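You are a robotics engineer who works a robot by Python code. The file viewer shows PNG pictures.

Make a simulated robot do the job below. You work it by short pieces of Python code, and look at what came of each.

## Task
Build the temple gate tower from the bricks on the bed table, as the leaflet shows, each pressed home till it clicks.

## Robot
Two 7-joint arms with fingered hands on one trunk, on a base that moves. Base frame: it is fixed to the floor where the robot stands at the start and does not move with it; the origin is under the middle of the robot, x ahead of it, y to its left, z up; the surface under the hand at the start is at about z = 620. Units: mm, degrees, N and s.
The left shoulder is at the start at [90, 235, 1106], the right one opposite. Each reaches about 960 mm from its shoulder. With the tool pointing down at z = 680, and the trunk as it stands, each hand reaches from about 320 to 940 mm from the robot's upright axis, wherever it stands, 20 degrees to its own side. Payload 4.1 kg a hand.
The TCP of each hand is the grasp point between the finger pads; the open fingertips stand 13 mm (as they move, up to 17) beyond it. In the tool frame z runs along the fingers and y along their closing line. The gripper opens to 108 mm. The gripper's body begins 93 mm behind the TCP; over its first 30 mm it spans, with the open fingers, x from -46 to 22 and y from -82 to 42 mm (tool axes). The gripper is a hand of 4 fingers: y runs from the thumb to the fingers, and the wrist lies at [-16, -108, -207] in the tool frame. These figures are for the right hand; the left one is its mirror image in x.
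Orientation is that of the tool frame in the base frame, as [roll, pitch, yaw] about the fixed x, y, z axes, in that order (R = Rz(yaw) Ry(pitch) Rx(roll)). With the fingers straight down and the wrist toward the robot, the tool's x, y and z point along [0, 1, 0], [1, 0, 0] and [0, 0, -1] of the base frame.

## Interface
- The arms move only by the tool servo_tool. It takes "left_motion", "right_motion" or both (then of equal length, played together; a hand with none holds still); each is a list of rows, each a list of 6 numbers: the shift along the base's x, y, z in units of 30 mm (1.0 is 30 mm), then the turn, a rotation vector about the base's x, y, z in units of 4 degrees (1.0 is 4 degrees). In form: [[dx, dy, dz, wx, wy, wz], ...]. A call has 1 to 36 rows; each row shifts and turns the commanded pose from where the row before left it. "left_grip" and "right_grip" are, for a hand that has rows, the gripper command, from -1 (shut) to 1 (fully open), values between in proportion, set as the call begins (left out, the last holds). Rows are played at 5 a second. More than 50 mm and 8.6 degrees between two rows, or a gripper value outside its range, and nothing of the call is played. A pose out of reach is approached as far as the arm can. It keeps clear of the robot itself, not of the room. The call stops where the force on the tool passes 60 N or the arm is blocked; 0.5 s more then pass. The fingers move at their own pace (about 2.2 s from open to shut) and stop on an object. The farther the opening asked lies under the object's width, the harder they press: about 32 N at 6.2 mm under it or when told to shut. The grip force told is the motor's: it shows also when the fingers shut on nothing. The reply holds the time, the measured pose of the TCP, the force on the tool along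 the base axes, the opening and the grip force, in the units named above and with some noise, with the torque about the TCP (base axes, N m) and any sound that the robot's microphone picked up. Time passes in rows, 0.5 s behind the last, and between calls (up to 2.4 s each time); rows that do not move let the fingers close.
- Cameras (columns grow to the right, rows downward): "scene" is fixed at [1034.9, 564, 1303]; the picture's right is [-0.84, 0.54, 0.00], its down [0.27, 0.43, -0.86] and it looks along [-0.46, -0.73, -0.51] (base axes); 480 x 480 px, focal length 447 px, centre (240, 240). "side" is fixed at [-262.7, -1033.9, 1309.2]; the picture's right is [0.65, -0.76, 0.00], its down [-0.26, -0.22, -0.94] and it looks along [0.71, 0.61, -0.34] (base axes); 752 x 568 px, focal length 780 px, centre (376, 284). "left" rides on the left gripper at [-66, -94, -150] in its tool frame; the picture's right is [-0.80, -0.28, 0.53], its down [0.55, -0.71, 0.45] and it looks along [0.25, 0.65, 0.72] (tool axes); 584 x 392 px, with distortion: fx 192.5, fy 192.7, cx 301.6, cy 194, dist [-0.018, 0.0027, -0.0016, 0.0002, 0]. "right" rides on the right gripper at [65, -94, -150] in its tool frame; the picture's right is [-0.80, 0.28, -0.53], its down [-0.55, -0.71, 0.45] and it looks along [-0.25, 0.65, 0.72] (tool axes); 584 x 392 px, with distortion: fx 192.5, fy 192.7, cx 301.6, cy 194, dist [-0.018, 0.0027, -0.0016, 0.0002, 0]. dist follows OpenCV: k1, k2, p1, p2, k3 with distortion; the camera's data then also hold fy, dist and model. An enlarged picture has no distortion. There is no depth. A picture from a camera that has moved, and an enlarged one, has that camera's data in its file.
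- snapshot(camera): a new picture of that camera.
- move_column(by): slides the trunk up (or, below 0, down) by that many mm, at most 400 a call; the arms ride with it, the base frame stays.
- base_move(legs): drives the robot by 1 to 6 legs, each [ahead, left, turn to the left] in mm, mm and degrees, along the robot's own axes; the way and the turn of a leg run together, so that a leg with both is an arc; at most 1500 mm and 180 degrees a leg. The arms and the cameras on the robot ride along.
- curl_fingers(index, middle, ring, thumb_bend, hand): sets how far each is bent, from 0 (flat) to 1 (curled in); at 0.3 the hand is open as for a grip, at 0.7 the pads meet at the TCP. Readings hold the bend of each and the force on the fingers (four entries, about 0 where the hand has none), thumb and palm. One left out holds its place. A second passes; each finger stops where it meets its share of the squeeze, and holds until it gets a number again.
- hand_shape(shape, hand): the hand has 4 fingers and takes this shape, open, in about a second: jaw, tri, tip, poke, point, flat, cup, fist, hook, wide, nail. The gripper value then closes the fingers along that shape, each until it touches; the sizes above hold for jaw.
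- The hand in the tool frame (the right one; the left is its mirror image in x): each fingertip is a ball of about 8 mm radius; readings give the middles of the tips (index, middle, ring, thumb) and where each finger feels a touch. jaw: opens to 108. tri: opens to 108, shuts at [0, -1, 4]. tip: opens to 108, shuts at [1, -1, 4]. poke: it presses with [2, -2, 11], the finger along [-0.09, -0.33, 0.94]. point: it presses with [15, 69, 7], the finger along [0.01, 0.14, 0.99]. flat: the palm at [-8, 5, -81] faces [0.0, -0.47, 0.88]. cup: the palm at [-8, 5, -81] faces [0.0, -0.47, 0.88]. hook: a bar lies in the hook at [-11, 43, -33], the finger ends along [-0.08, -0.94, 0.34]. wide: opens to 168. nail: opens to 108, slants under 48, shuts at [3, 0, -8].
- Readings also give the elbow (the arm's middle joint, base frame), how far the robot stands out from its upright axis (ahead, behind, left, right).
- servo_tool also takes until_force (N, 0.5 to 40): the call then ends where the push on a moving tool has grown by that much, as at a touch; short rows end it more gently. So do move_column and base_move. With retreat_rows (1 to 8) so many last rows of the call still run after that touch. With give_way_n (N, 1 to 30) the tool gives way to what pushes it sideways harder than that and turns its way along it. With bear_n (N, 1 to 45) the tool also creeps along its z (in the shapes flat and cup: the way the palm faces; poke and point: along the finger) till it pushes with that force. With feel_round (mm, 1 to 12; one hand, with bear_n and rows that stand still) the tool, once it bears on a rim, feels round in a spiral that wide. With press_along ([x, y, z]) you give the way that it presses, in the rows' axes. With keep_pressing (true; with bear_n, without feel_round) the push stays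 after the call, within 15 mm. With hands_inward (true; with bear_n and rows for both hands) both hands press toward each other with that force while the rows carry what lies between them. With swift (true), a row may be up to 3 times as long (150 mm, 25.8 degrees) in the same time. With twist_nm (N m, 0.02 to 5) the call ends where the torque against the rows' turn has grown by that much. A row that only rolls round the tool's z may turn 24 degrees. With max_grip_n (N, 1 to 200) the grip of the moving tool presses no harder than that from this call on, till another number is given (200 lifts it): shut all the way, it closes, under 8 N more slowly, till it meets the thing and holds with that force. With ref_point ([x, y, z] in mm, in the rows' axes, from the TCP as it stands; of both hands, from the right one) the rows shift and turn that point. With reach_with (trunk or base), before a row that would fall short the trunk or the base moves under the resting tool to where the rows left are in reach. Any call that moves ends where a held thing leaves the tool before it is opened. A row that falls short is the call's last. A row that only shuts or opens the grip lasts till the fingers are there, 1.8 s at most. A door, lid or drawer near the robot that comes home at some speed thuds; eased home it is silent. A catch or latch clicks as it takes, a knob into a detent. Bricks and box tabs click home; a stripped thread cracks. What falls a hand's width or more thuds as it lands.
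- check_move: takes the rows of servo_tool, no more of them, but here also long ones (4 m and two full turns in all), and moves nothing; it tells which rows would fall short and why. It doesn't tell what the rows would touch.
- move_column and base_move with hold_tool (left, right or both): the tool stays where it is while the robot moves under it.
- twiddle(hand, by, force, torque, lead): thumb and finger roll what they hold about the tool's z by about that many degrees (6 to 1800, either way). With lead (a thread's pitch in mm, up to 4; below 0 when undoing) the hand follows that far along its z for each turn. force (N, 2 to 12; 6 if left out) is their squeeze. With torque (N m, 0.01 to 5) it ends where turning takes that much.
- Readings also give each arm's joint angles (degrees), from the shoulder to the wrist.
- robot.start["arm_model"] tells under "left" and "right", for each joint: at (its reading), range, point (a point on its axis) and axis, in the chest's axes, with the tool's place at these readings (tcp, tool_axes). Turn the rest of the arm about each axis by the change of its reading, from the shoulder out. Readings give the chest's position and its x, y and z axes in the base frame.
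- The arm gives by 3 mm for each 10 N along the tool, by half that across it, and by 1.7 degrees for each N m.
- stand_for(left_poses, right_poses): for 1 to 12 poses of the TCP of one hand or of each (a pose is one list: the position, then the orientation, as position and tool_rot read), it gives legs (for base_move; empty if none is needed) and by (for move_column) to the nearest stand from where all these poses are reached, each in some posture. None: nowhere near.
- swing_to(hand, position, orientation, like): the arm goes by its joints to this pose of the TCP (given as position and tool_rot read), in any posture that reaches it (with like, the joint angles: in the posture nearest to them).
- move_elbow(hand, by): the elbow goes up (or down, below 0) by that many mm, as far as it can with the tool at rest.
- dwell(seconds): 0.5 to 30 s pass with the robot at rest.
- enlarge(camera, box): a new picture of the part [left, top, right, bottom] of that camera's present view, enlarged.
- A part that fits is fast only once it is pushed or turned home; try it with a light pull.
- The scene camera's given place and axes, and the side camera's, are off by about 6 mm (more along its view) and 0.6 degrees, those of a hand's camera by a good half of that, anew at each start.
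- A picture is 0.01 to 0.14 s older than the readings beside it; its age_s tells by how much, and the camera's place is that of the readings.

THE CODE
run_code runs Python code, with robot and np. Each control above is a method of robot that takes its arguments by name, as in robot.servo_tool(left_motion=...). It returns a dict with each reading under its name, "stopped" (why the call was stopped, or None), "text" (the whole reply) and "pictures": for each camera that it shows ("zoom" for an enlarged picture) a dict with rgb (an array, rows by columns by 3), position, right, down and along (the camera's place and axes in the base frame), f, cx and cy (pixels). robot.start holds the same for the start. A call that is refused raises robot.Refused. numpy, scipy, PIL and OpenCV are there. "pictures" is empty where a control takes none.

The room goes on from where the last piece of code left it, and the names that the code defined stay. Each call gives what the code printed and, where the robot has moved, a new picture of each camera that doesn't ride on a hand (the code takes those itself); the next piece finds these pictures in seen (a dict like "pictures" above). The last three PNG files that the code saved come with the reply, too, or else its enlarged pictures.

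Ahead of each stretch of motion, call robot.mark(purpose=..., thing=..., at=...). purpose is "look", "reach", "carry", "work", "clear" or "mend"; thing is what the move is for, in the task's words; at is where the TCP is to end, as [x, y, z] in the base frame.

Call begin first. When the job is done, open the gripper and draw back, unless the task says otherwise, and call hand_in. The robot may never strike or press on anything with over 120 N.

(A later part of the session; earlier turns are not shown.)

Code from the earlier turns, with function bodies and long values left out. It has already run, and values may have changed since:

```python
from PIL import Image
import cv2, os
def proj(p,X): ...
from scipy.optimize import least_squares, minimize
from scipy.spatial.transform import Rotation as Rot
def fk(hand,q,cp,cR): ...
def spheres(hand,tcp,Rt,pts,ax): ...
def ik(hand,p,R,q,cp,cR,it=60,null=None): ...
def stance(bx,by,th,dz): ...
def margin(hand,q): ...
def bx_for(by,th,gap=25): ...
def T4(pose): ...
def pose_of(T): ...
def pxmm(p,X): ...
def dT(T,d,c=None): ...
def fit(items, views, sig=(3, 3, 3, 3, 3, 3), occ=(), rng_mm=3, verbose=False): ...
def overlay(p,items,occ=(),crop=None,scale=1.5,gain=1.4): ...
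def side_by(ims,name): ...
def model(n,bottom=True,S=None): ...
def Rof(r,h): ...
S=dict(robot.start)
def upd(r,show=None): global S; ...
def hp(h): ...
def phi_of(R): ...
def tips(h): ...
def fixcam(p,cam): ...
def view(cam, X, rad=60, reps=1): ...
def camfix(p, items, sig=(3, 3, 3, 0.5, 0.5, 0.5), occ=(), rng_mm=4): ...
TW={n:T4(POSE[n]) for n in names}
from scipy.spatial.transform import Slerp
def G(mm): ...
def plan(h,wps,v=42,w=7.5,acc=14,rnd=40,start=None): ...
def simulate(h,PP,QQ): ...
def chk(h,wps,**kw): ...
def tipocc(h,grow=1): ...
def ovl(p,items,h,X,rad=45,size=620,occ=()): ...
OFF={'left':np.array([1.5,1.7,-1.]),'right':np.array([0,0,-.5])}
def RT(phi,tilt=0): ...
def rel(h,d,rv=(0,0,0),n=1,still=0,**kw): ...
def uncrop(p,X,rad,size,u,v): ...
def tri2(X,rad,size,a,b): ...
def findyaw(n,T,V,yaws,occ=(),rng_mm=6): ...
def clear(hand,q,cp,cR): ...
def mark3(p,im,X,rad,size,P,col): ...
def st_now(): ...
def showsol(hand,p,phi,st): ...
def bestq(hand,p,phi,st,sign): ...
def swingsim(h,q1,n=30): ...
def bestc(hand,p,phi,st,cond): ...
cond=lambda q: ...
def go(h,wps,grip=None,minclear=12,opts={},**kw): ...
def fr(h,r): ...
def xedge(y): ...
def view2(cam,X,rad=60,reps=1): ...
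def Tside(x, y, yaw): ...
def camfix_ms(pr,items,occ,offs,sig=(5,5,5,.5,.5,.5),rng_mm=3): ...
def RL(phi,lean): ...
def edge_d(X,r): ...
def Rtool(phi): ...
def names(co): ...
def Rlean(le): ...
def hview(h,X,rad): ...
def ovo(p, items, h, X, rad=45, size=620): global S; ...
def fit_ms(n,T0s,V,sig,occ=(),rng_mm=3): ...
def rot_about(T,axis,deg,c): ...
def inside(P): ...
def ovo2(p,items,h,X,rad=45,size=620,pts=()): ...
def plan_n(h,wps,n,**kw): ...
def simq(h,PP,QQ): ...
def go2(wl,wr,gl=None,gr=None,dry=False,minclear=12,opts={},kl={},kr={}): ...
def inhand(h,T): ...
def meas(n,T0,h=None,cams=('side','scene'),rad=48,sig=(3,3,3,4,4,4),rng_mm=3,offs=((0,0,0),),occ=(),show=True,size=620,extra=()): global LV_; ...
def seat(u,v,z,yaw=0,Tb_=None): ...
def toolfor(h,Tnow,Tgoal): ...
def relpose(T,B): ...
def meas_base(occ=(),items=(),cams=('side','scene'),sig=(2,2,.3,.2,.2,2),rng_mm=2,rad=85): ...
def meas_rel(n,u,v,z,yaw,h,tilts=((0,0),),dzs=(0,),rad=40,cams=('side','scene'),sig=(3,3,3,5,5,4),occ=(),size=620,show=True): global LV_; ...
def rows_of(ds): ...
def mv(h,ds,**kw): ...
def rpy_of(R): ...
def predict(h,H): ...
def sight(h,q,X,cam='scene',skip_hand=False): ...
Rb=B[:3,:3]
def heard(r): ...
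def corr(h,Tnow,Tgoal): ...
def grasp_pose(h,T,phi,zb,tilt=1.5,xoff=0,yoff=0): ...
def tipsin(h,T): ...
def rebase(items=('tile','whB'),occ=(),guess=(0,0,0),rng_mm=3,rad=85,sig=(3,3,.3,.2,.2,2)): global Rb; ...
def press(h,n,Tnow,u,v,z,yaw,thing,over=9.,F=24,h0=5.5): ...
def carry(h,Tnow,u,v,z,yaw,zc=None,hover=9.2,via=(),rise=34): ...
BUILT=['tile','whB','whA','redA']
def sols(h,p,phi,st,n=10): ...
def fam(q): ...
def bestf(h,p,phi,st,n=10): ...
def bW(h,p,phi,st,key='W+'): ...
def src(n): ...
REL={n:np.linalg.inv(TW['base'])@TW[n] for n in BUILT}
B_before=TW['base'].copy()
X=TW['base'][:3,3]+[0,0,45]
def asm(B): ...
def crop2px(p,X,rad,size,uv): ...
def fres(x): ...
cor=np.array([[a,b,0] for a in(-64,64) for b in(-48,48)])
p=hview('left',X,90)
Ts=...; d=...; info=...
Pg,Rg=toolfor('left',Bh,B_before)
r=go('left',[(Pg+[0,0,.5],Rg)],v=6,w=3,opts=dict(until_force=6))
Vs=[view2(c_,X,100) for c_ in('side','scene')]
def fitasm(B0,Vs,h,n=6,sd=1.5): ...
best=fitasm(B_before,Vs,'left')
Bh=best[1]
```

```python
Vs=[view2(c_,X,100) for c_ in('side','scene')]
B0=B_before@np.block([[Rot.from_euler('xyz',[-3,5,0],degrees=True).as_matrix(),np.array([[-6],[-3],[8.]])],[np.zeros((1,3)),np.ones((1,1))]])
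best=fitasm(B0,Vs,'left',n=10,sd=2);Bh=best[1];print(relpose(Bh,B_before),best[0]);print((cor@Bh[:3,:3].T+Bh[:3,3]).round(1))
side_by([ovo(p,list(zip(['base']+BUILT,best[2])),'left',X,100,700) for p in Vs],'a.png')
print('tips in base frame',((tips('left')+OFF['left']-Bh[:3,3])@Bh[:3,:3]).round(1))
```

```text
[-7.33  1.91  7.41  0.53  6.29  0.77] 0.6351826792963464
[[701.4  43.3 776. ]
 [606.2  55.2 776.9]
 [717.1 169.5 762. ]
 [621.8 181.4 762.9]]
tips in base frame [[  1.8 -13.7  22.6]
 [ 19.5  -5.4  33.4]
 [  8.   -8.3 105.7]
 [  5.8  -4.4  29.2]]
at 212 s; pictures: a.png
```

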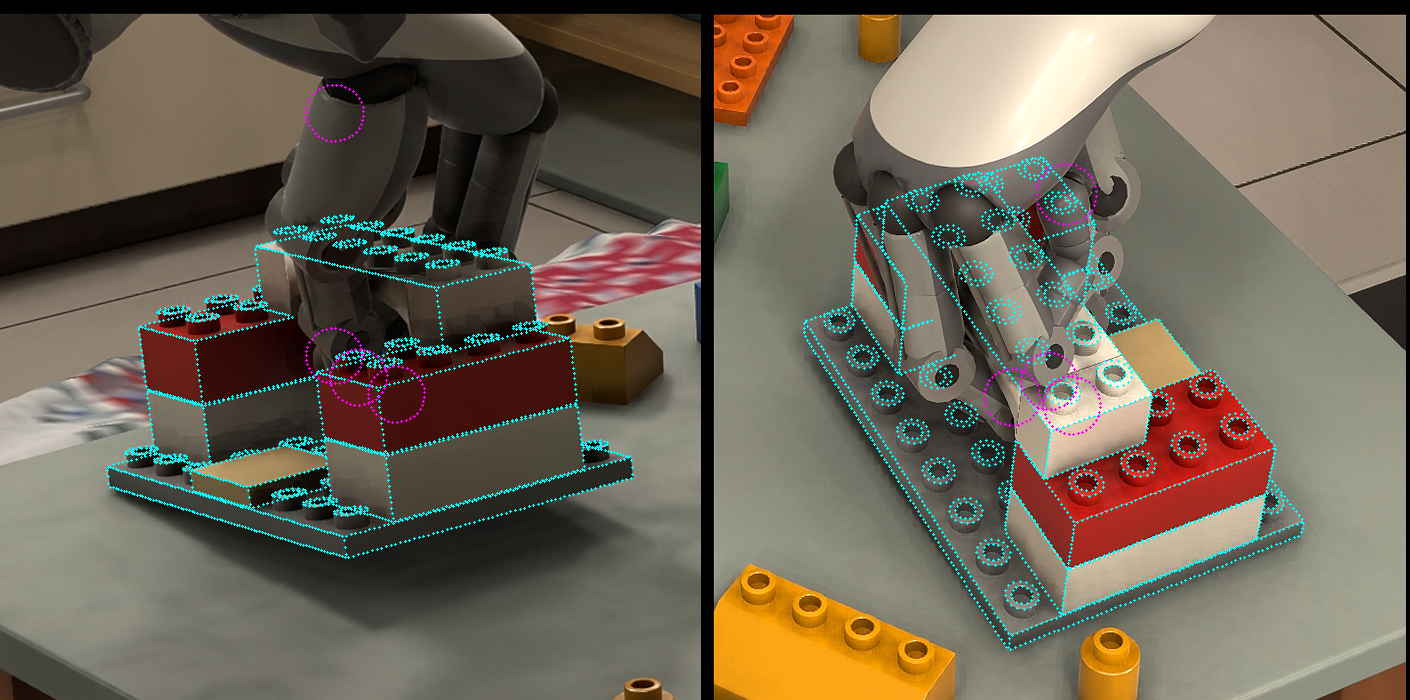

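```python
eu=B_before[:3,0]
robot.mark(purpose='mend',thing='tower (let it settle and let go)',at=[float(a) for a in hp('left')[0]-4*eu])
d_=-eu*4/4
r=mv('left',[(d_[0],d_[1],-.4,0,0,0),(d_[0],d_[1],-.4,0,0,-1),(d_[0],d_[1],0,-1.5,0,-3),(d_[0],d_[1],0,-2,0,-3)],left_grip=G(50),max_grip_n=200);fr('left',r);print(heard(r))
Vs=[view2(c_,X,100) for c_ in('side','scene')]
B0=B_before.copy();B0[:3,3]-=7*eu
best=fitasm(B0,Vs,'left',n=10,sd=2);Bh=best[1];print(relpose(Bh,B_before),best[0]);print((cor@Bh[:3,:3].T+Bh[:3,3]).round(1))
side_by([ovo(p,list(zip(['base']+BUILT,best[2])),'left',X,100,700) for p in Vs],'a.png')
print('tips in base frame',((tips('left')+OFF['left']-Bh[:3,3])@Bh[:3,:3]).round(1))
```

```text
t 213.7 left p [671.6, 118.3, 796.2] rot [-175.1, -10.7, 84.5] F [0.3, 1.3, 2.2] gap 34.2 gf 0.1 | stop: None | left joints allow a turn about the tool's z of: [240.0, -40.0]
   tips [[-10.3, 27.4, 3.9], [7.6, 23.4, 4.2], [26.3, -6.8, -61.6], [1.7, -30.0, 2.7]] ff [0.1, 0.0, 1.9, 0.1, 0.0, 0.1] touch [None, None, [27.7, 14.0, -32.9], None] M [0.06, -0.05, 0.02] bend [0.56, 0.59, 0.96, 0.55]
[]
[-5.57  0.74  0.02  0.   -0.01  0.7 ] 0.5842284516636101
[[702.7  44.5 762. ]
 [607.5  56.4 762. ]
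 [718.6 171.5 762.1]
 [623.4 183.4 762.1]]
tips in base frame [[ -1.3 -36.6  25.5]
 [ 16.2 -32.1  28.9]
 [ 21.2  -7.4  99.3]
 [  7.7  20.8  33.7]]
at 214 s; pictures: scene, side, a.png
```

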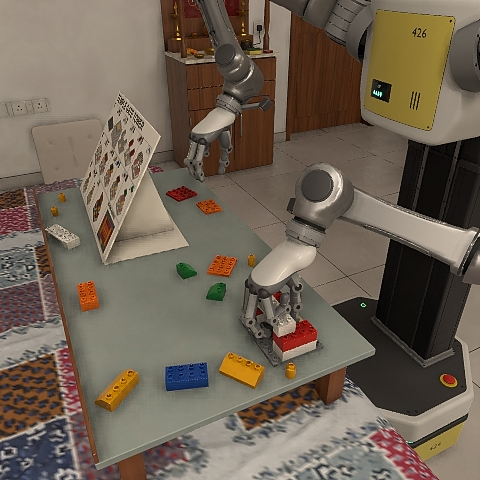

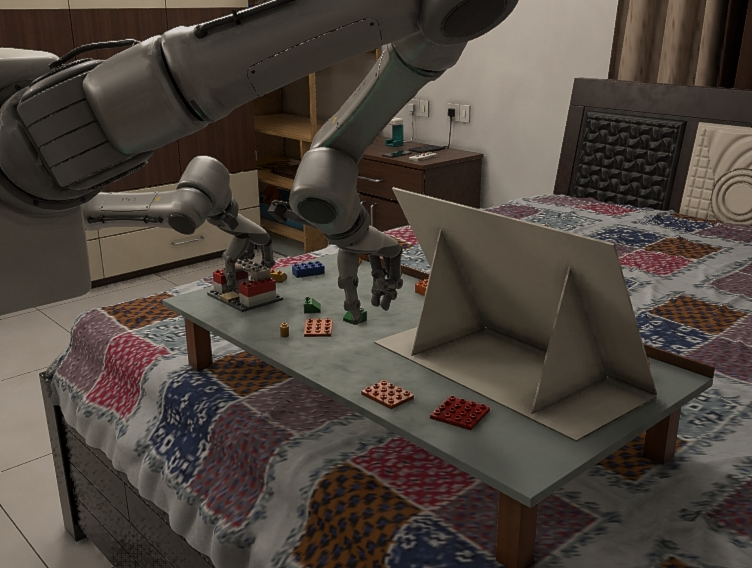

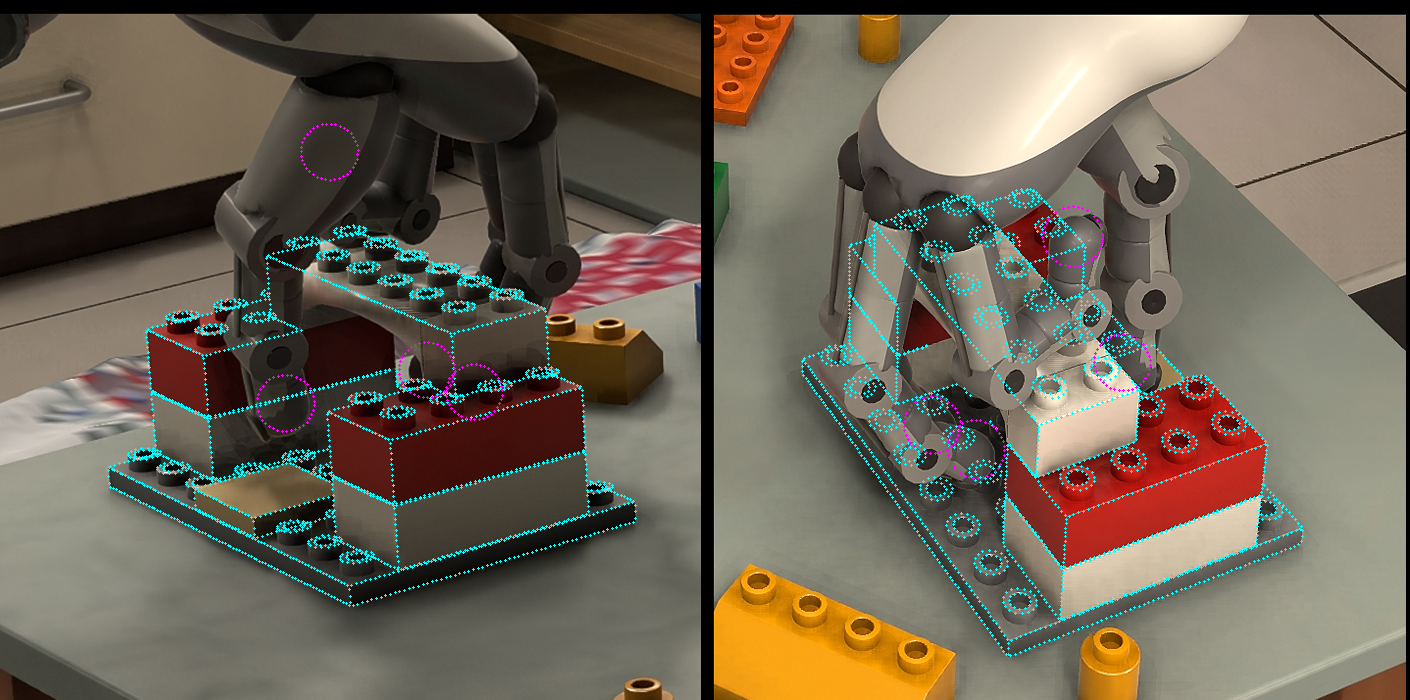

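```python
def setbase(B):
    global Rb
    B=T4(np.r_[B[:2,3],762.05,pose_of(B)[3]])
    TW['base']=B;Rb=B[:3,:3]
    for n in BUILT: TW[n]=B@REL[n]
# idealise the relative places
SEAT={'tile':(0,32,6.4,0),'whA':(48,0,6.4,90),'whB':(-48,0,6.4,90),'redA':(48,0,25.6,-90),'redB':(-48,0,25.6,-90),'archA':(0,-16,44.8,0)}
for n in BUILT: print(n,relpose(REL[n],T4(SEAT[n]))); REL[n]=T4(SEAT[n])
setbase(Bh);print(pose_of(TW['base']))
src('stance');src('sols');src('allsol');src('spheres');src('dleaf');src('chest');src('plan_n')
print(st_now(),S['right_joint angles'],S['right_elbow'],S['left_elbow'])
print([k for k in S if not k.startswith('left') and not k.startswith('right')])
```

```text
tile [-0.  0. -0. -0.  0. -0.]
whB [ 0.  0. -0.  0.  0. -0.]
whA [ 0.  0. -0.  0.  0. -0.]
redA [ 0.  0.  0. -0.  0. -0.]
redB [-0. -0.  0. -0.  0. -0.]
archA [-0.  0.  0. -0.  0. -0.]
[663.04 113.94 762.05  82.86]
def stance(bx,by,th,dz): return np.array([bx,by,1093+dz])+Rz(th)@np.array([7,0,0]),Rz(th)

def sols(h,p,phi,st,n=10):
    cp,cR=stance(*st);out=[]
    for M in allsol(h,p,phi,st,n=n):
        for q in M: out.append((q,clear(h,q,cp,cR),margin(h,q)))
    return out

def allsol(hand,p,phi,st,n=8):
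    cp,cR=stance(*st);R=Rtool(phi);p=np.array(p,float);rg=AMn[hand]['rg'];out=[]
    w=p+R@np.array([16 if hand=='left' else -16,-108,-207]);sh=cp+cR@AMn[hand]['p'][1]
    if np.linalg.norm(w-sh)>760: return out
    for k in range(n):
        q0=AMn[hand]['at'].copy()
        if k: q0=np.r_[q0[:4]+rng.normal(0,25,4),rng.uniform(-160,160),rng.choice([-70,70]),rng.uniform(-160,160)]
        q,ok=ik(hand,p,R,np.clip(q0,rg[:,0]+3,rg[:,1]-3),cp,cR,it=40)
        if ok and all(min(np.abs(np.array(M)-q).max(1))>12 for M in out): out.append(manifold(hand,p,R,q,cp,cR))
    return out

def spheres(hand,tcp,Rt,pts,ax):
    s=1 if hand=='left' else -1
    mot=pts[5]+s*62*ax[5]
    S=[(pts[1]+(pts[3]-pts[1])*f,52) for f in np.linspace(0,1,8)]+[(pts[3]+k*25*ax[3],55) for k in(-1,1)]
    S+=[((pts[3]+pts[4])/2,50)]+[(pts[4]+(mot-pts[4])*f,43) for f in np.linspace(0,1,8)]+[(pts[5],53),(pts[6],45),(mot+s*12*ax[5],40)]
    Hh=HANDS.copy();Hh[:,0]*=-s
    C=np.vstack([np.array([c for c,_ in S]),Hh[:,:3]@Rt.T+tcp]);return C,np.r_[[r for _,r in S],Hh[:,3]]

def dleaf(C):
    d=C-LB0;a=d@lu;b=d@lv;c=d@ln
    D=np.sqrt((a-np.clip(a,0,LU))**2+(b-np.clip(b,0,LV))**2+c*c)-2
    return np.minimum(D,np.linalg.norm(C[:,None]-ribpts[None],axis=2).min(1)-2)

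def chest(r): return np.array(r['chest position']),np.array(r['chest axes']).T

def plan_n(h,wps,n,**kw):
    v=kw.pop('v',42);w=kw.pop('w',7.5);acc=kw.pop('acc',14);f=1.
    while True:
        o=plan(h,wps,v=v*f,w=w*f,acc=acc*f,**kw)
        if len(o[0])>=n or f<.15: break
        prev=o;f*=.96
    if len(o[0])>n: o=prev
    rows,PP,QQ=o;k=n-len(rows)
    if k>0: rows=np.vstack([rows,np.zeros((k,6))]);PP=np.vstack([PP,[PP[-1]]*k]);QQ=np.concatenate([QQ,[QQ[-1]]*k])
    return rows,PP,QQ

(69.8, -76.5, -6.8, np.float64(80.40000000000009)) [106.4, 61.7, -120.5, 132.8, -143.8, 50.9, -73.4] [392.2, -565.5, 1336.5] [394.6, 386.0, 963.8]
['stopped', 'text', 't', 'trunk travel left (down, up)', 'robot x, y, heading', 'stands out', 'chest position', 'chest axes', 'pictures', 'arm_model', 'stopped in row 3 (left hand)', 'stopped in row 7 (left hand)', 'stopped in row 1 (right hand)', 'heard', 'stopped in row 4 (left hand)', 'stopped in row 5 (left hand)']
at 214 s; pictures: none, as the robot has not moved
```

```python
def simst(h,q0,st,wps,qo=None,verbose=False,**kw):
    cp,cR=stance(*st);q=np.array(q0,float);tcp,Rt,_,_=fk(h,q,cp,cR)
    rows,PP,QQ=plan(h,wps,start=(tcp,Rt),**kw);oth='left' if h=='right' else 'right';o=[]
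    if qo is not None: Co,ro=spheres(oth,*fk(oth,np.array(qo,float),cp,cR))
    for p,R in zip(PP,QQ):
        q,ok=ik(h,p,R,q,cp,cR);C,r=spheres(h,*fk(h,q,cp,cR))
        do=(np.linalg.norm(C[:,None]-Co[None],axis=2)-r[:,None]-ro[None]).min() if qo is not None else 999
        o.append((ok,clear(h,q,cp,cR),margin(h,q),do))
        if verbose: print('  ',p.round(),round(phi_of(R)),q.round(),ok,round(o[-1][1]),round(o[-1][2]),fk(h,q,cp,cR)[2][3].round())
    o=np.array(o,float);print(len(rows),'rows ok',o[:,0].all(),'clear',o[:,1].min().round(),'margin',o[:,2].min().round(),'other',o[:,3].min().round(),'q',q.round(),'elbow',fk(h,q,cp,cR)[2][3].round())
    return q
stA=st_now();stB=(51,-76,20,80.4);print(bx_for(-76,20))
qR=np.array(S['right_joint angles']);qL=np.array(S['left_joint angles'])
for f in np.linspace(0,1,7):
    st=tuple(np.array(stA)*(1-f)+np.array(stB)*f);cp,cR=stance(*st);print(np.round(st),round(clear('right',qR,cp,cR)),fk('right',qR,cp,cR)[0].round())
Pb,Rbb=grasp_pose('right',TW['archB'],106.1-180,15,tilt=0);print(Pb)
q1=simst('right',qR,stB,[((800,-110,890),-25),((900,-240,870),-65),(Pb+[0,0,55],Rbb),(Pb,Rbb)],verbose=True)
```

```text
51.05510545399903
[ 70. -76.  -7.  80.] 100 [ 544. -318.  890.]
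[ 67. -76.  -2.  80.] 93 [ 558. -280.  890.]
[ 64. -76.   2.  80.] 89 [ 569. -241.  890.]
[ 60. -76.   7.  80.] 88 [ 577. -201.  890.]
[ 57. -76.  11.  80.] 98 [ 582. -160.  890.]
[ 54. -76.  16.  80.] 122 [ 584. -119.  890.]
[ 51. -76.  20.  80.] 153 [583. -77. 890.]
[ 893.29 -416.39  781.42]
   [583. -77. 890.] 32 [ 106.   62. -120.  133. -144.   51.  -73.] True 153 11 [ 559. -368. 1340.]
   [590. -79. 890.] 30 [ 106.   62. -121.  132. -143.   51.  -73.] True 148 12 [ 559. -368. 1340.]
   [606. -81. 890.] 26 [ 106.   61. -121.  129. -140.   52.  -72.] True 138 15 [ 560. -367. 1340.]
   [632. -85. 890.] 19 [ 106.   61. -121.  125. -137.   52.  -71.] True 123 19 [ 561. -362. 1339.]
   [659. -89. 890.] 12 [ 106.   60. -121.  120. -132.   53.  -70.] True 109 24 [ 563. -357. 1338.]
   [686. -93. 890.] 5 [ 106.   59. -121.  114. -128.   54.  -69.] True 97 26 [ 566. -350. 1335.]
   [713. -97. 890.] -2 [ 105.   57. -121.  108. -123.   55.  -69.] True 89 26 [ 569. -342. 1332.]
   [ 741. -101.  890.] -9 [ 104.   56. -121.  102. -118.   57.  -70.] True 86 26 [ 573. -333. 1326.]
   [ 768. -105.  890.] -17 [ 103.   54. -121.   95. -113.   58.  -70.] True 88 26 [ 578. -324. 1319.]
   [ 794. -113.  889.] -24 [ 102.   53. -120.   88. -108.   60.  -71.] True 90 27 [ 582. -315. 1310.]
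   [ 815. -129.  887.] -31 [ 100.   52. -120.   83. -105.   62.  -70.] True 85 27 [ 585. -314. 1301.]
   [ 833. -152.  883.] -38 [  99.   52. -120.   78. -103.   64.  -70.] True 78 27 [ 587. -316. 1291.]
   [ 851. -176.  880.] -45 [  97.   52. -120.   72. -100.   66.  -70.] True 77 27 [ 590. -317. 1280.]
   [ 869. -199.  876.] -52 [  95.   51. -120.   66.  -97.   68.  -70.] True 81 27 [ 592. -316. 1268.]
   [ 886. -223.  873.] -60 [  93.   50. -120.   58.  -94.   70.  -70.] True 87 27 [ 595. -313. 1252.]
   [ 897. -252.  868.] -65 [  91.   50. -120.   53.  -92.   71.  -71.] True 89 27 [ 596. -318. 1240.]
   [ 898. -289.  861.] -67 [  89.   53. -120.   53.  -92.   70.  -72.] True 83 27 [ 594. -337. 1236.]
   [ 897. -328.  853.] -69 [  88.   56. -121.   53.  -92.   69.  -72.] True 83 26 [ 589. -358. 1232.]
   [ 895. -368.  846.] -71 [  86.   58. -121.   52.  -91.   67.  -73.] True 85 26 [ 584. -377. 1227.]
   [ 894. -404.  836.] -73 [  84.   60. -121.   50.  -91.   66.  -75.] True 86 26 [ 580. -392. 1219.]
   [ 893. -416.  811.] -74 [  81.   59. -121.   47.  -90.   64.  -75.] True 75 26 [ 581. -392. 1200.]
   [ 893. -416.  789.] -74 [  78.   57. -120.   45.  -90.   62.  -75.] True 64 27 [ 583. -386. 1184.]
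   [ 893. -416.  781.] -74 [  77.   57. -120.   44.  -90.   62.  -75.] True 59 27 [ 584. -384. 1178.]
22 rows ok True clear 59.0 margin 11.0 other 999.0 q [  77.   57. -120.   44.  -90.   62.  -75.] elbow [ 584. -384. 1178.]
at 214 s; pictures: none, as the robot has not moved
```

```python
p0,R0=hp('left');ev=TW['base'][:3,1]
Pk=np.array([660,135,890.])
robot.mark(purpose='clear',thing='white arch',at=Pk.tolist())
Rm=Slerp([0,1],Rot.from_matrix([R0,Rtool(-8)]))(.3).as_matrix()
r=go('left',[(p0-ev*5+[0,0,10],None),(p0-ev*7+[0,-2,45],Rm),(Pk,Rtool(-8))],grip=56,v=30,acc=10,rnd=20);fr('left',r)
Vs=rebase(items=tuple(BUILT),occ=tipocc('left'));setbase(TW['base'])
X=TW['base'][:3,3]+[0,0,35]
side_by([ovl(p,asm(TW['base']),None,X,90,700) for p in Vs],'a.png')
```

```text
t 215.8 left p [659.1, 134.9, 890.0] rot [179.6, 0.1, 81.9] F [0.0, 0.4, 0.1] gap 56.3 gf 0.0 | stop: None | left joints allow a turn about the tool's z of: [240.0, -90.0]
   err [0.9 0.1 0. ] q [25.6, 59.4, -35.2, 133.8, 32.7, -84.0, 60.7] clear 185 sim 91
   tips [[-9.8, 36.3, 3.6], [9.5, 35.6, 4.6], [26.4, -6.9, -59.8], [2.7, -36.4, 3.0]] ff [0.0, 0.0, 0.1, 0.0, 0.1, 0.0] touch None M [-0.06, 0.01, -0.04] bend [0.49, 0.49, 0.95, 0.49]
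   base [663.01 113.91 762.07  82.88] d [-0.04 -0.03  0.02  0.02  0.04  0.02] inl 0.68 n 4028
at 216 s; pictures: scene, side, a.png
```

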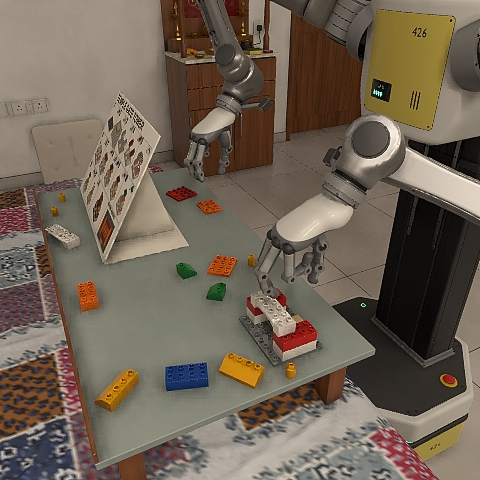

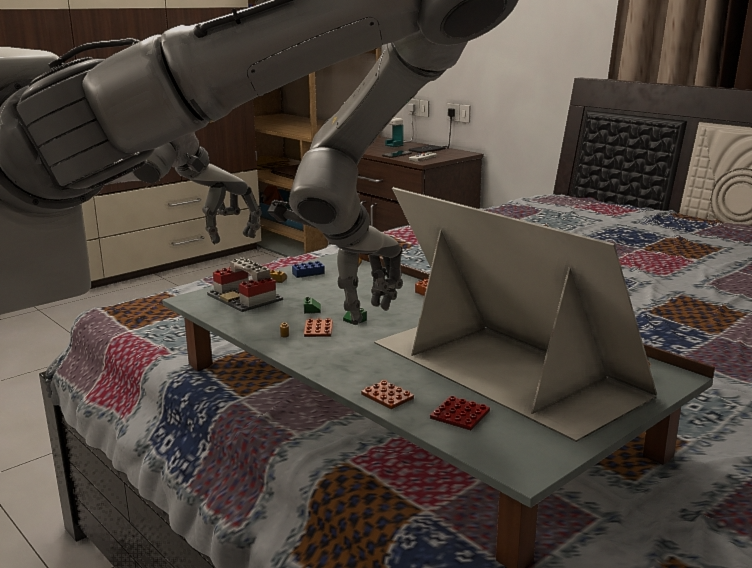

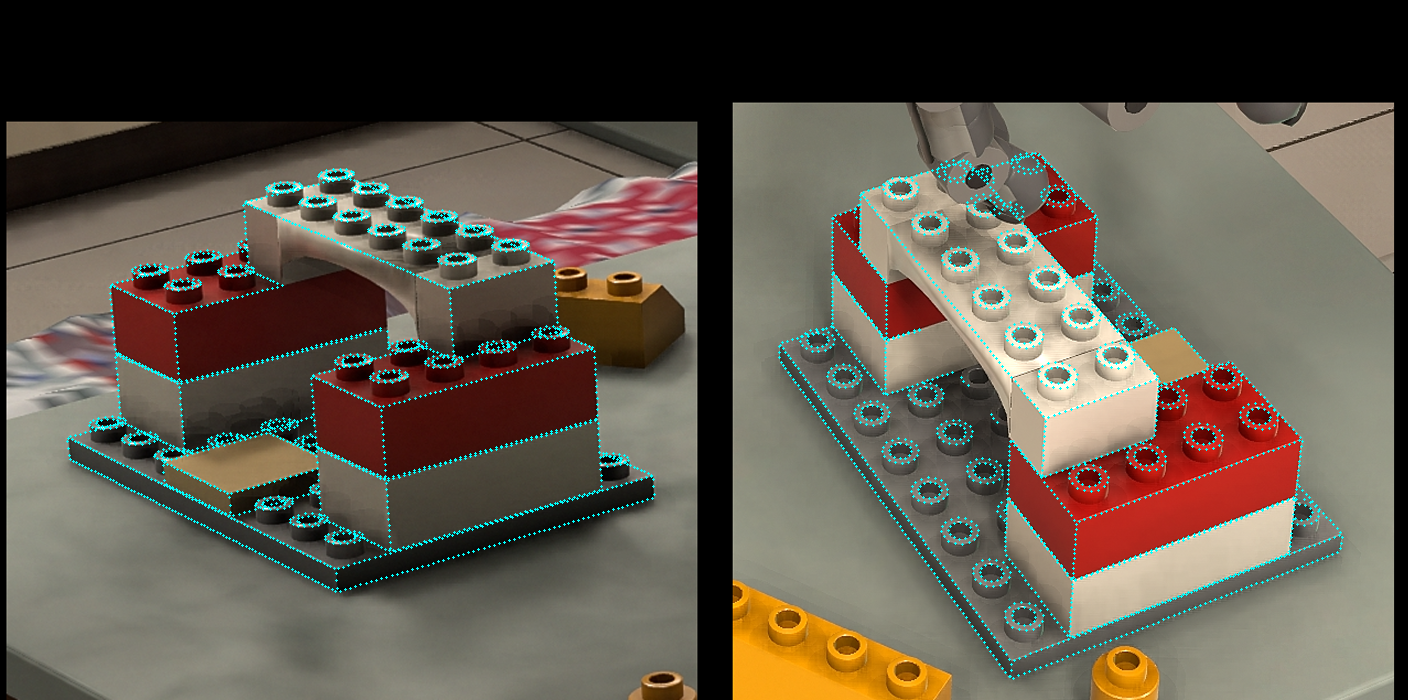

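```python
print([round(bx_for(-76,t)) for t in(-6.8,0,7,14,20)])
robot.mark(purpose='reach',thing='second white arch',at=[583.,-77.,889.])
r=robot.base_move(legs=[[-19.,2.7,26.8]]);upd(r,'right');upd(r,'left');print(st_now(),r['stopped'])
print(S['right_joint angles'],S['left_joint angles'])
```

```text
[77, 64, 55, 51, 51]
t 217.8 right p [583.0, -80.2, 886.8] rot [178.0, -0.3, 121.8] F [0.0, 1.1, 0.2] gap 48.3 gf 0.1 | stop: None | 
t 217.8 left p [482.5, 376.7, 890.0] rot [179.7, 0.2, 108.5] F [0.5, -0.4, -0.1] gap 56.3 gf 0.0 | stop: None | 
(50.1, -74.9, 19.7, np.float64(81.70000000000005)) None
[106.2, 61.6, -120.5, 132.7, -143.9, 50.9, -73.3] [25.5, 59.4, -35.2, 133.8, 32.7, -84.0, 60.7]
at 218 s; pictures: scene, side
```

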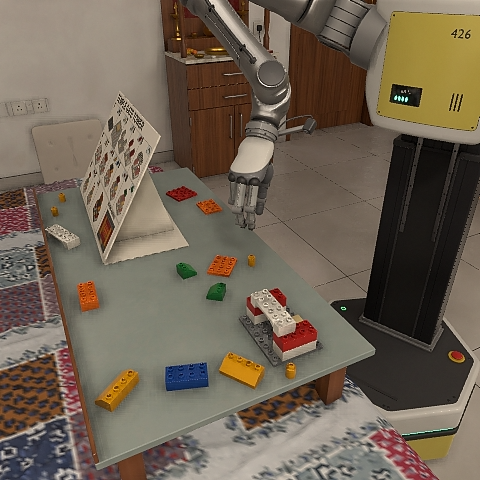

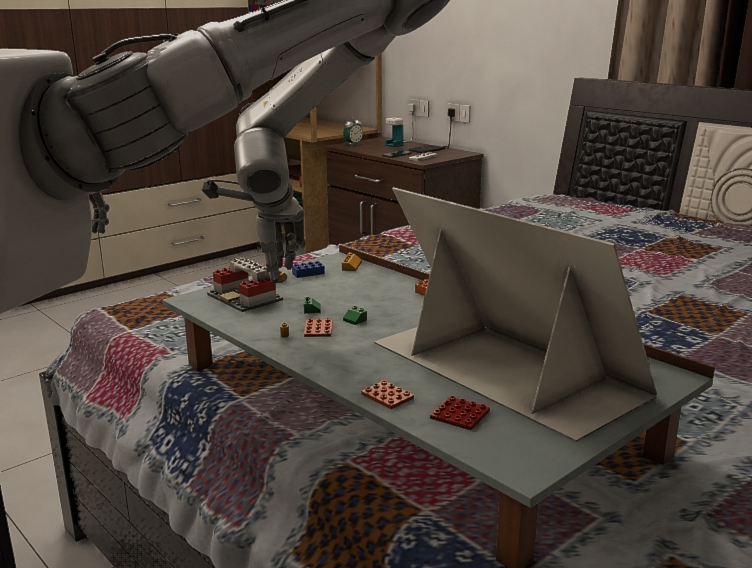

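```python
Pb,Rbb=grasp_pose('right',TW['archB'],106.1-180,15,tilt=0)
wps=[((800,-110,890),-25),((900,-240,870),-65),(Pb+[0,6,52],Rbb),(Pb+[0,0,22],Rbb)]
robot.mark(purpose='reach',thing='second white arch',at=[float(a) for a in Pb])
r=go('right',wps,grip=108,opts=dict(max_grip_n=200));fr('right',r)
X=TW['archB'][:3,3]+[0,0,15]
Vs=[view2('scene',X,80),hview('right',X,80)]
side_by([ovo(p,[('archB',TW['archB'])],'right',X,80,700) for p in Vs],'a.png')
```

```text
t 222.5 right p [893.7, -418.8, 803.7] rot [179.8, 0.1, 16.3] F [-0.2, -0.7, -0.3] gap 105.5 gf 0.0 | stop: None | right joints allow a turn about the tool's z of: [30.0, -60.0]
   err [-0.41  2.41 -0.28] q [79.6, 59.2, -117.8, 46.8, -92.5, 64.1, -74.9] clear 70 sim 71
   tips [[8.9, 57.2, 5.1], [-8.9, 60.9, 3.1], [-27.3, -7.6, -59.8], [-7.5, -61.1, 2.1]] ff [0.1, 0.0, 0.0, 0.0, 0.0, 0.0] touch None M [0.02, 0.0, -0.03] bend [0.31, 0.3, 0.95, 0.31]
at 222 s; pictures: scene, side, a.png
```

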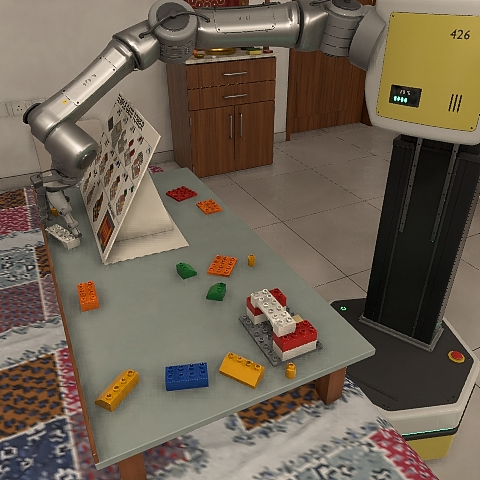

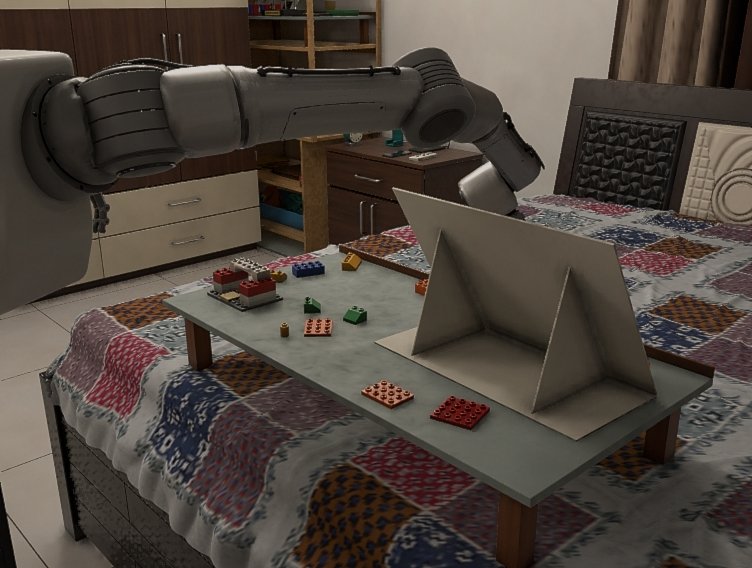

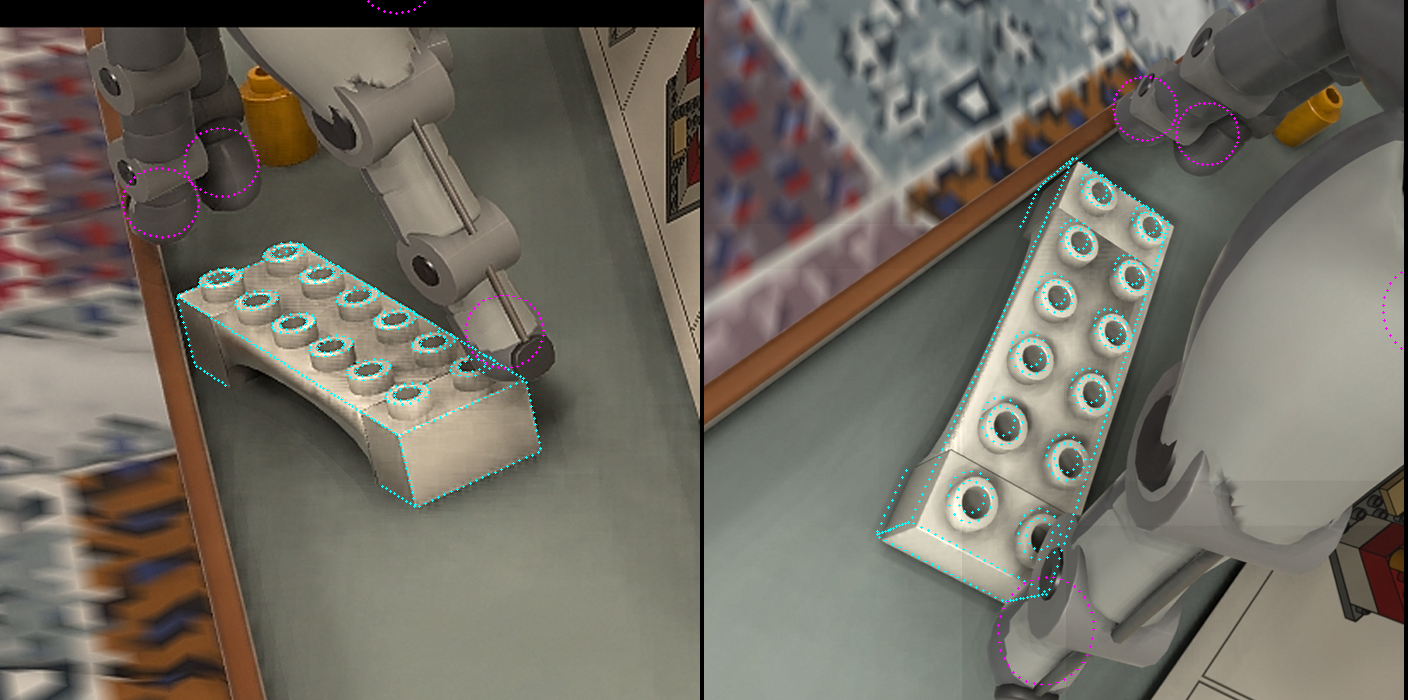

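```python
tipsin('right',TW['archB'])
ex=Rbb[:,0]
r=mv('right',[tuple(ex*.5+[0,0,-8]),tuple(ex*.5+[0,0,-8]),(0,0,-4)],until_force=6);fr('right',r)
tipsin('right',TW['archB'])
Vs=[view2('scene',X,70),hview('right',X,70)]
side_by([ovo(p,[('archB',TW['archB'])],'right',X,70,700) for p in Vs],'a.png')
```

```text
tips in part [[-59.6, -8.8, 36.2], [-63.4, 8.9, 38.2], [58.6, 8.0, 38.8]]
t 223.8 right p [895.0, -413.0, 793.1] rot [178.0, -0.7, 16.3] F [-4.4, 9.3, 27.6] gap 105.5 gf 0.1 | stop: None | right joints allow a turn about the tool's z of: [30.0, -60.0]
   tips [[8.9, 57.2, 5.1], [-8.9, 60.9, 3.1], [-27.3, -7.6, -59.8], [-7.5, -61.1, 2.1]] ff [0.0, 0.1, 0.1, 0.0, 0.0, 0.0] touch None M [-1.58, -0.96, 0.11] bend [0.31, 0.3, 0.95, 0.31]
   tips in part [[-54.5, -11.7, 27.5], [-58.2, 6.1, 29.4], [63.7, 5.1, 26.2]]
at 224 s; pictures: scene, side, a.png
```

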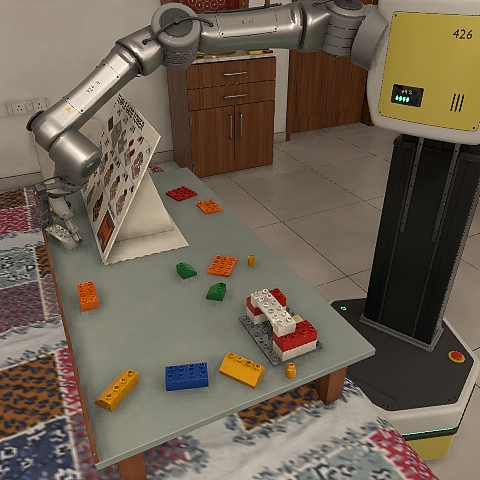

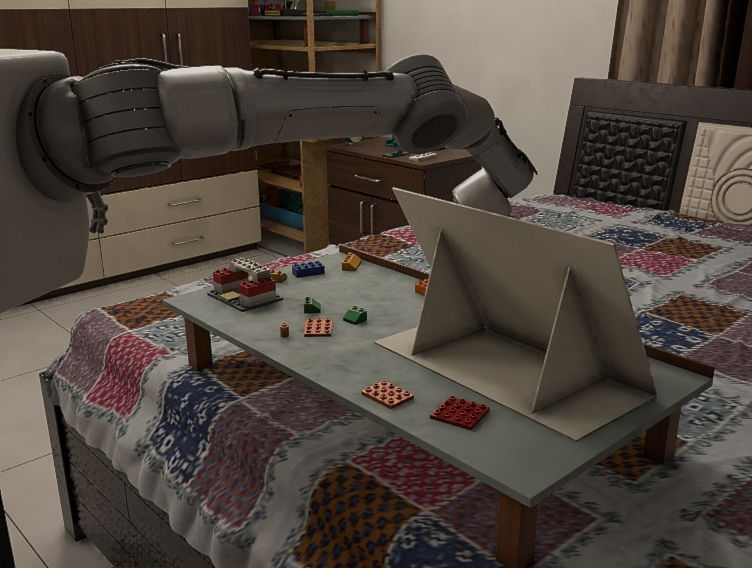

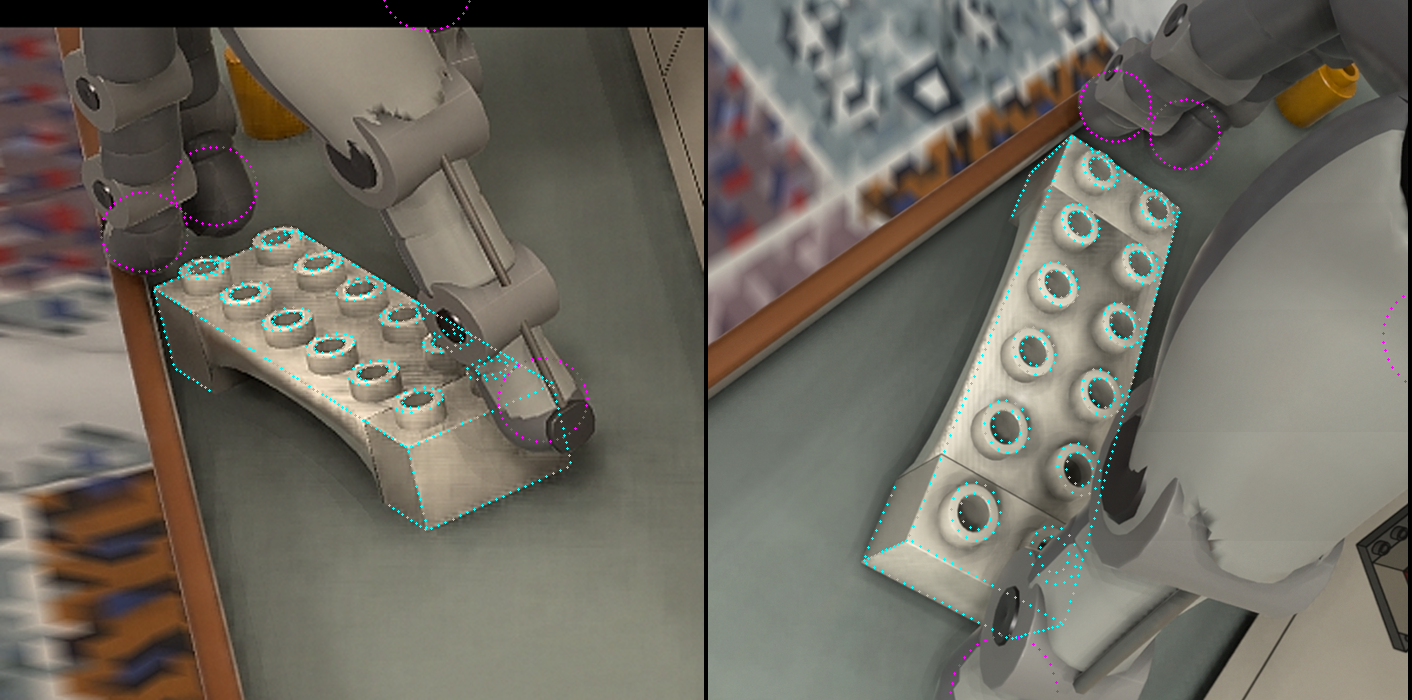

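```python
print(r['text'])
ps=view2('scene',np.array([925,-440,775.]),70);ph=hview('right',np.array([925,-440,775.]),70)
Xr=np.array([925,-440,775.])
def grid_ovl(p,X,rad,size,pts,cols):
    im=ovl(p,[],None,X,rad,size)
    u,v=proj(p,X)[0];s=rad*pxmm(p,X);x0,y0=int(u-s),int(v-s);sc=size/(int(v+s)-y0)
    for P,c in zip(pts,cols):
        for u,v in (proj(p,P)-[x0,y0]+.5)*sc-.5: cv2.circle(im,(int(round(u)),int(round(v))),1,c,-1)
    return im
side_by([ovl(p,[],None,Xr,70,750) for p in (ps,ph)],'a.png')
```

```text
t: 223.8
left_position: [480.4, 377.6, 890.2]
left_tool_rot: [179.6, 0.3, 108.5]
left_ft_force: [1.4, -0.1, 0.1]
left_moment: [-0.03, -0.01, 0.01]
left_finger_gap: 56.3
left_grip_force: 0.0
left_shape: tri
left_bend: [0.49, 0.49, 0.95, 0.49]
left_finger forces: [0.0, 0.0, 0.0, 0.1, 0.0, 0.0]
left_fingertips: [[-9.8, 36.3, 3.6], [9.5, 35.6, 4.6], [26.4, -6.9, -59.8], [2.7, -36.4, 3.0]]
left_joint angles: [25.6, 59.3, -35.2, 133.7, 32.8, -84.0, 60.6]
left_elbow: [84.7, 514.7, 1005.6]
right_position: [895.0, -413.0, 793.1]
right_tool_rot: [178.0, -0.7, 16.3]
right_ft_force: [-4.4, 9.3, 27.6]
right_moment: [-1.58, -0.96, 0.11]
right_finger_gap: 105.5
right_grip_force: 0.1
right_shape: tri
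right_bend: [0.31, 0.3, 0.95, 0.31]
right_finger forces: [0.0, 0.1, 0.1, 0.0, 0.0, 0.0]
right_fingertips: [[8.9, 57.2, 5.1], [-8.9, 60.9, 3.1], [-27.3, -7.6, -59.8], [-7.5, -61.1, 2.1]]
right_joint angles: [78.3, 57.0, -118.3, 44.9, -93.7, 63.4, -73.1]
right_elbow: [580.0, -386.3, 1182.7]
right joints allow a turn about the tool's z of: [30.0, -60.0]
trunk travel left (down, up): [-682.0, 258.0]
robot x, y, heading: [50.1, -74.8, 19.7]
stands out: [769.0, 289.0, 627.0, 682.0]
chest position: [51.2, -70.4, 1173.6]
chest axes: [[0.9415, 0.3369, -0.0018], [-0.3369, 0.9415, -0.0028], [0.0007, 0.0032, 1.0]]
at 224 s; pictures: a.png
```

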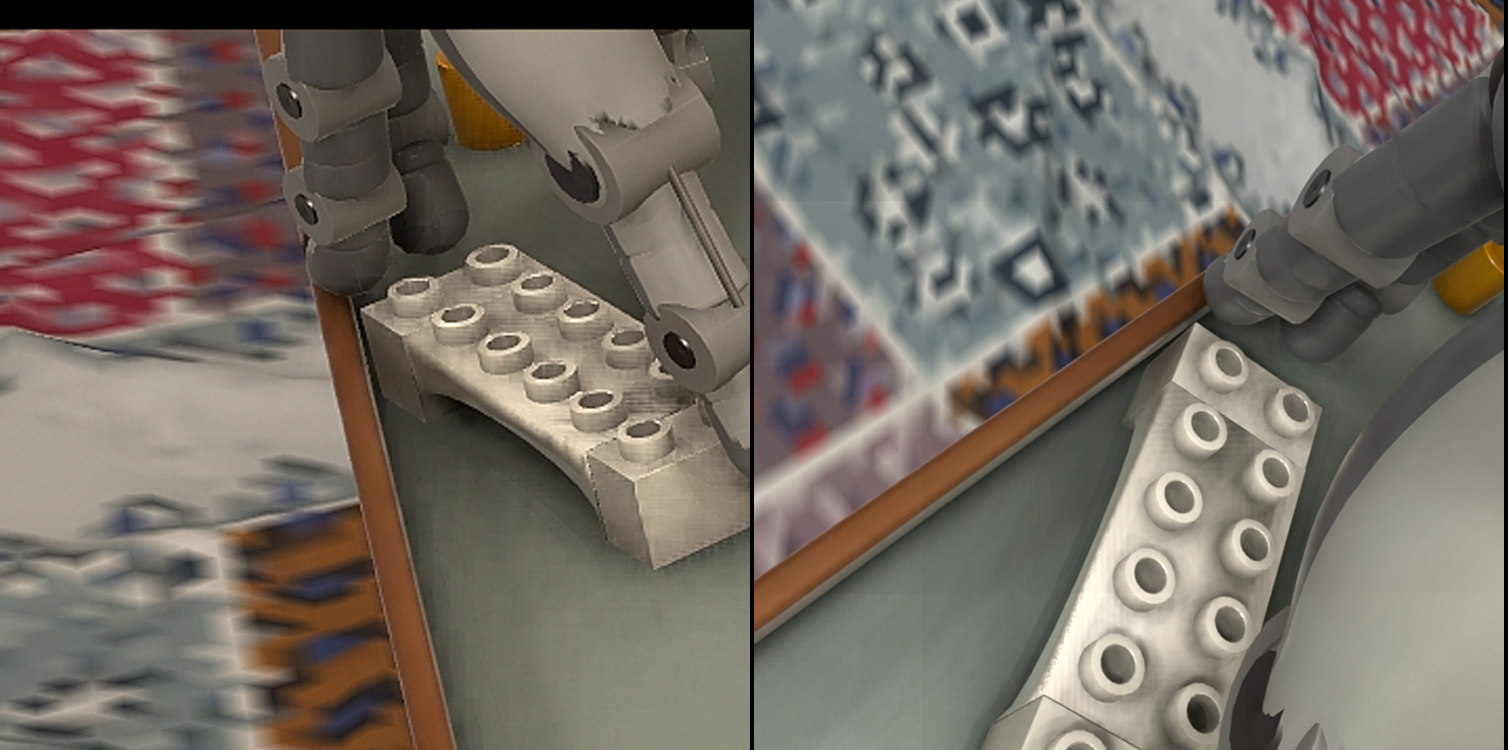

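```python
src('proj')
def backz(p,uv,z):
    f=lambda xy: proj(p,np.r_[xy,z])[0]-uv
    return least_squares(f,np.array([900,-400.])).x
for z in (777,782,787):
    print(z)
    for p,pts in((ps,[(350,300),(455,748),(315,290),(410,748)]),(ph,[(441,315),(1,625)])):
        Q=np.array([backz(p,crop2px(p,Xr,70,750,uv),z) for uv in pts]);print('  ',p['cam'],Q.round(1).tolist(),'x at y=-465:',round(np.interp(0,[0,1],[0,1])+Q[0,0]+(Q[1,0]-Q[0,0])*(-465-Q[0,1])/(Q[1,1]-Q[0,1]),1))
Tb_=TW['archB'];print((np.array([[a,b,0] for a in(-48,48) for b in(-16,16)])@Tb_[:3,:3].T+Tb_[:3,3]).round(1))
print((tips('right')+OFF['right']).round(1))
Xs=np.array([985,-20,770.]);p=view2('side',Xs,60)
L1=np.array([[929+.1174*(y+465),y,z] for y in np.arange(-80,60,4) for z in(762,777,787)])
side_by([grid_ovl(p,Xs,60,700,[L1],[(0,255,255)])],'a.png')
```

```text
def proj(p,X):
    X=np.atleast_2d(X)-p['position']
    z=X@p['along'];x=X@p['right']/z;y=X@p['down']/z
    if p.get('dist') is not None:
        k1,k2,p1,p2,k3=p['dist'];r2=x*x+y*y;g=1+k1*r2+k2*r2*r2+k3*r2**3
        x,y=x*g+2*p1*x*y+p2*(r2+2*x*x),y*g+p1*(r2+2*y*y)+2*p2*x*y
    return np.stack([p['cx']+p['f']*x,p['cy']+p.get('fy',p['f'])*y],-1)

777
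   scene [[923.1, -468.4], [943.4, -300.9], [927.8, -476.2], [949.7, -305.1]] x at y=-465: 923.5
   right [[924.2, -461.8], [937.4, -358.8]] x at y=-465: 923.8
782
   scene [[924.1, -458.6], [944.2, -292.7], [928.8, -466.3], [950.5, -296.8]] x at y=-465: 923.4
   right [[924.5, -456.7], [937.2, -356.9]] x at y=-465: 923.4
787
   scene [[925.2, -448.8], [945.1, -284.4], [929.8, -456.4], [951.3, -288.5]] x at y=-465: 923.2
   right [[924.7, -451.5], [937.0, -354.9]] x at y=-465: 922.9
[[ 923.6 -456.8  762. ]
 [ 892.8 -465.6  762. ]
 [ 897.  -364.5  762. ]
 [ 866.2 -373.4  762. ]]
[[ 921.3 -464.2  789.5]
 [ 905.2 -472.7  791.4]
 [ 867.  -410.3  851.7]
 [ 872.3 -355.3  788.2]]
at 224 s; pictures: a.png
```

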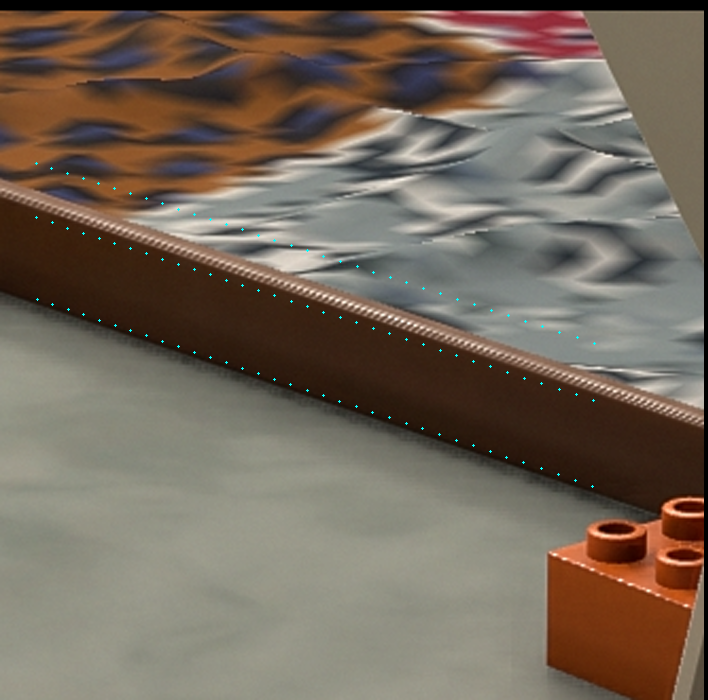

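```python
Pc=Pb+[0,0,2]+ex*1.0
Rn=RT(-79.7,0);Xi=Tb_[:3,:3]@np.array([-59,-2.3,29])+Tb_[:3,3]
Pn=Xi-Rn@np.array([8.9,58,4])-OFF['right'];print(Pn,Pn-Pc)
d=Pn-Pc
robot.mark(purpose='mend',thing='second white arch (finger met the table rail)',at=[float(a) for a in Pn])
r=mv('right',[(0,0,d[2]*.8),(d[0]/2,d[1]/2,d[2]*.2,0,0,-2.9),(d[0]/2,d[1]/2,0,0,0,-2.9)]);fr('right',r)
tipsin('right',Tb_)
Vs=[view2('scene',X,70),hview('right',X,70)]
side_by([ovo(p,[('archB',TW['archB'])],'right',X,70,700) for p in Vs],'a.png')
```

```text
[ 892.71 -416.97  795.62] [-1.54 -0.86 12.2 ]
t 224.7 right p [891.4, -417.8, 794.8] rot [179.9, 0.2, 10.4] F [0.4, -0.5, -0.2] gap 105.5 gf 0.0 | stop: None | right joints allow a turn about the tool's z of: [20.0, -70.0]
   tips [[8.9, 57.2, 5.1], [-8.9, 60.9, 3.1], [-27.3, -7.6, -59.8], [-7.5, -61.1, 2.1]] ff [0.0, 0.1, 0.0, 0.1, 0.1, 0.0] touch None M [0.02, 0.01, 0.0] bend [0.31, 0.3, 0.95, 0.31]
   tips in part [[-58.6, -1.0, 27.1], [-60.6, 17.1, 29.2], [60.7, 3.6, 30.0]]
at 225 s; pictures: scene, side, a.png
```

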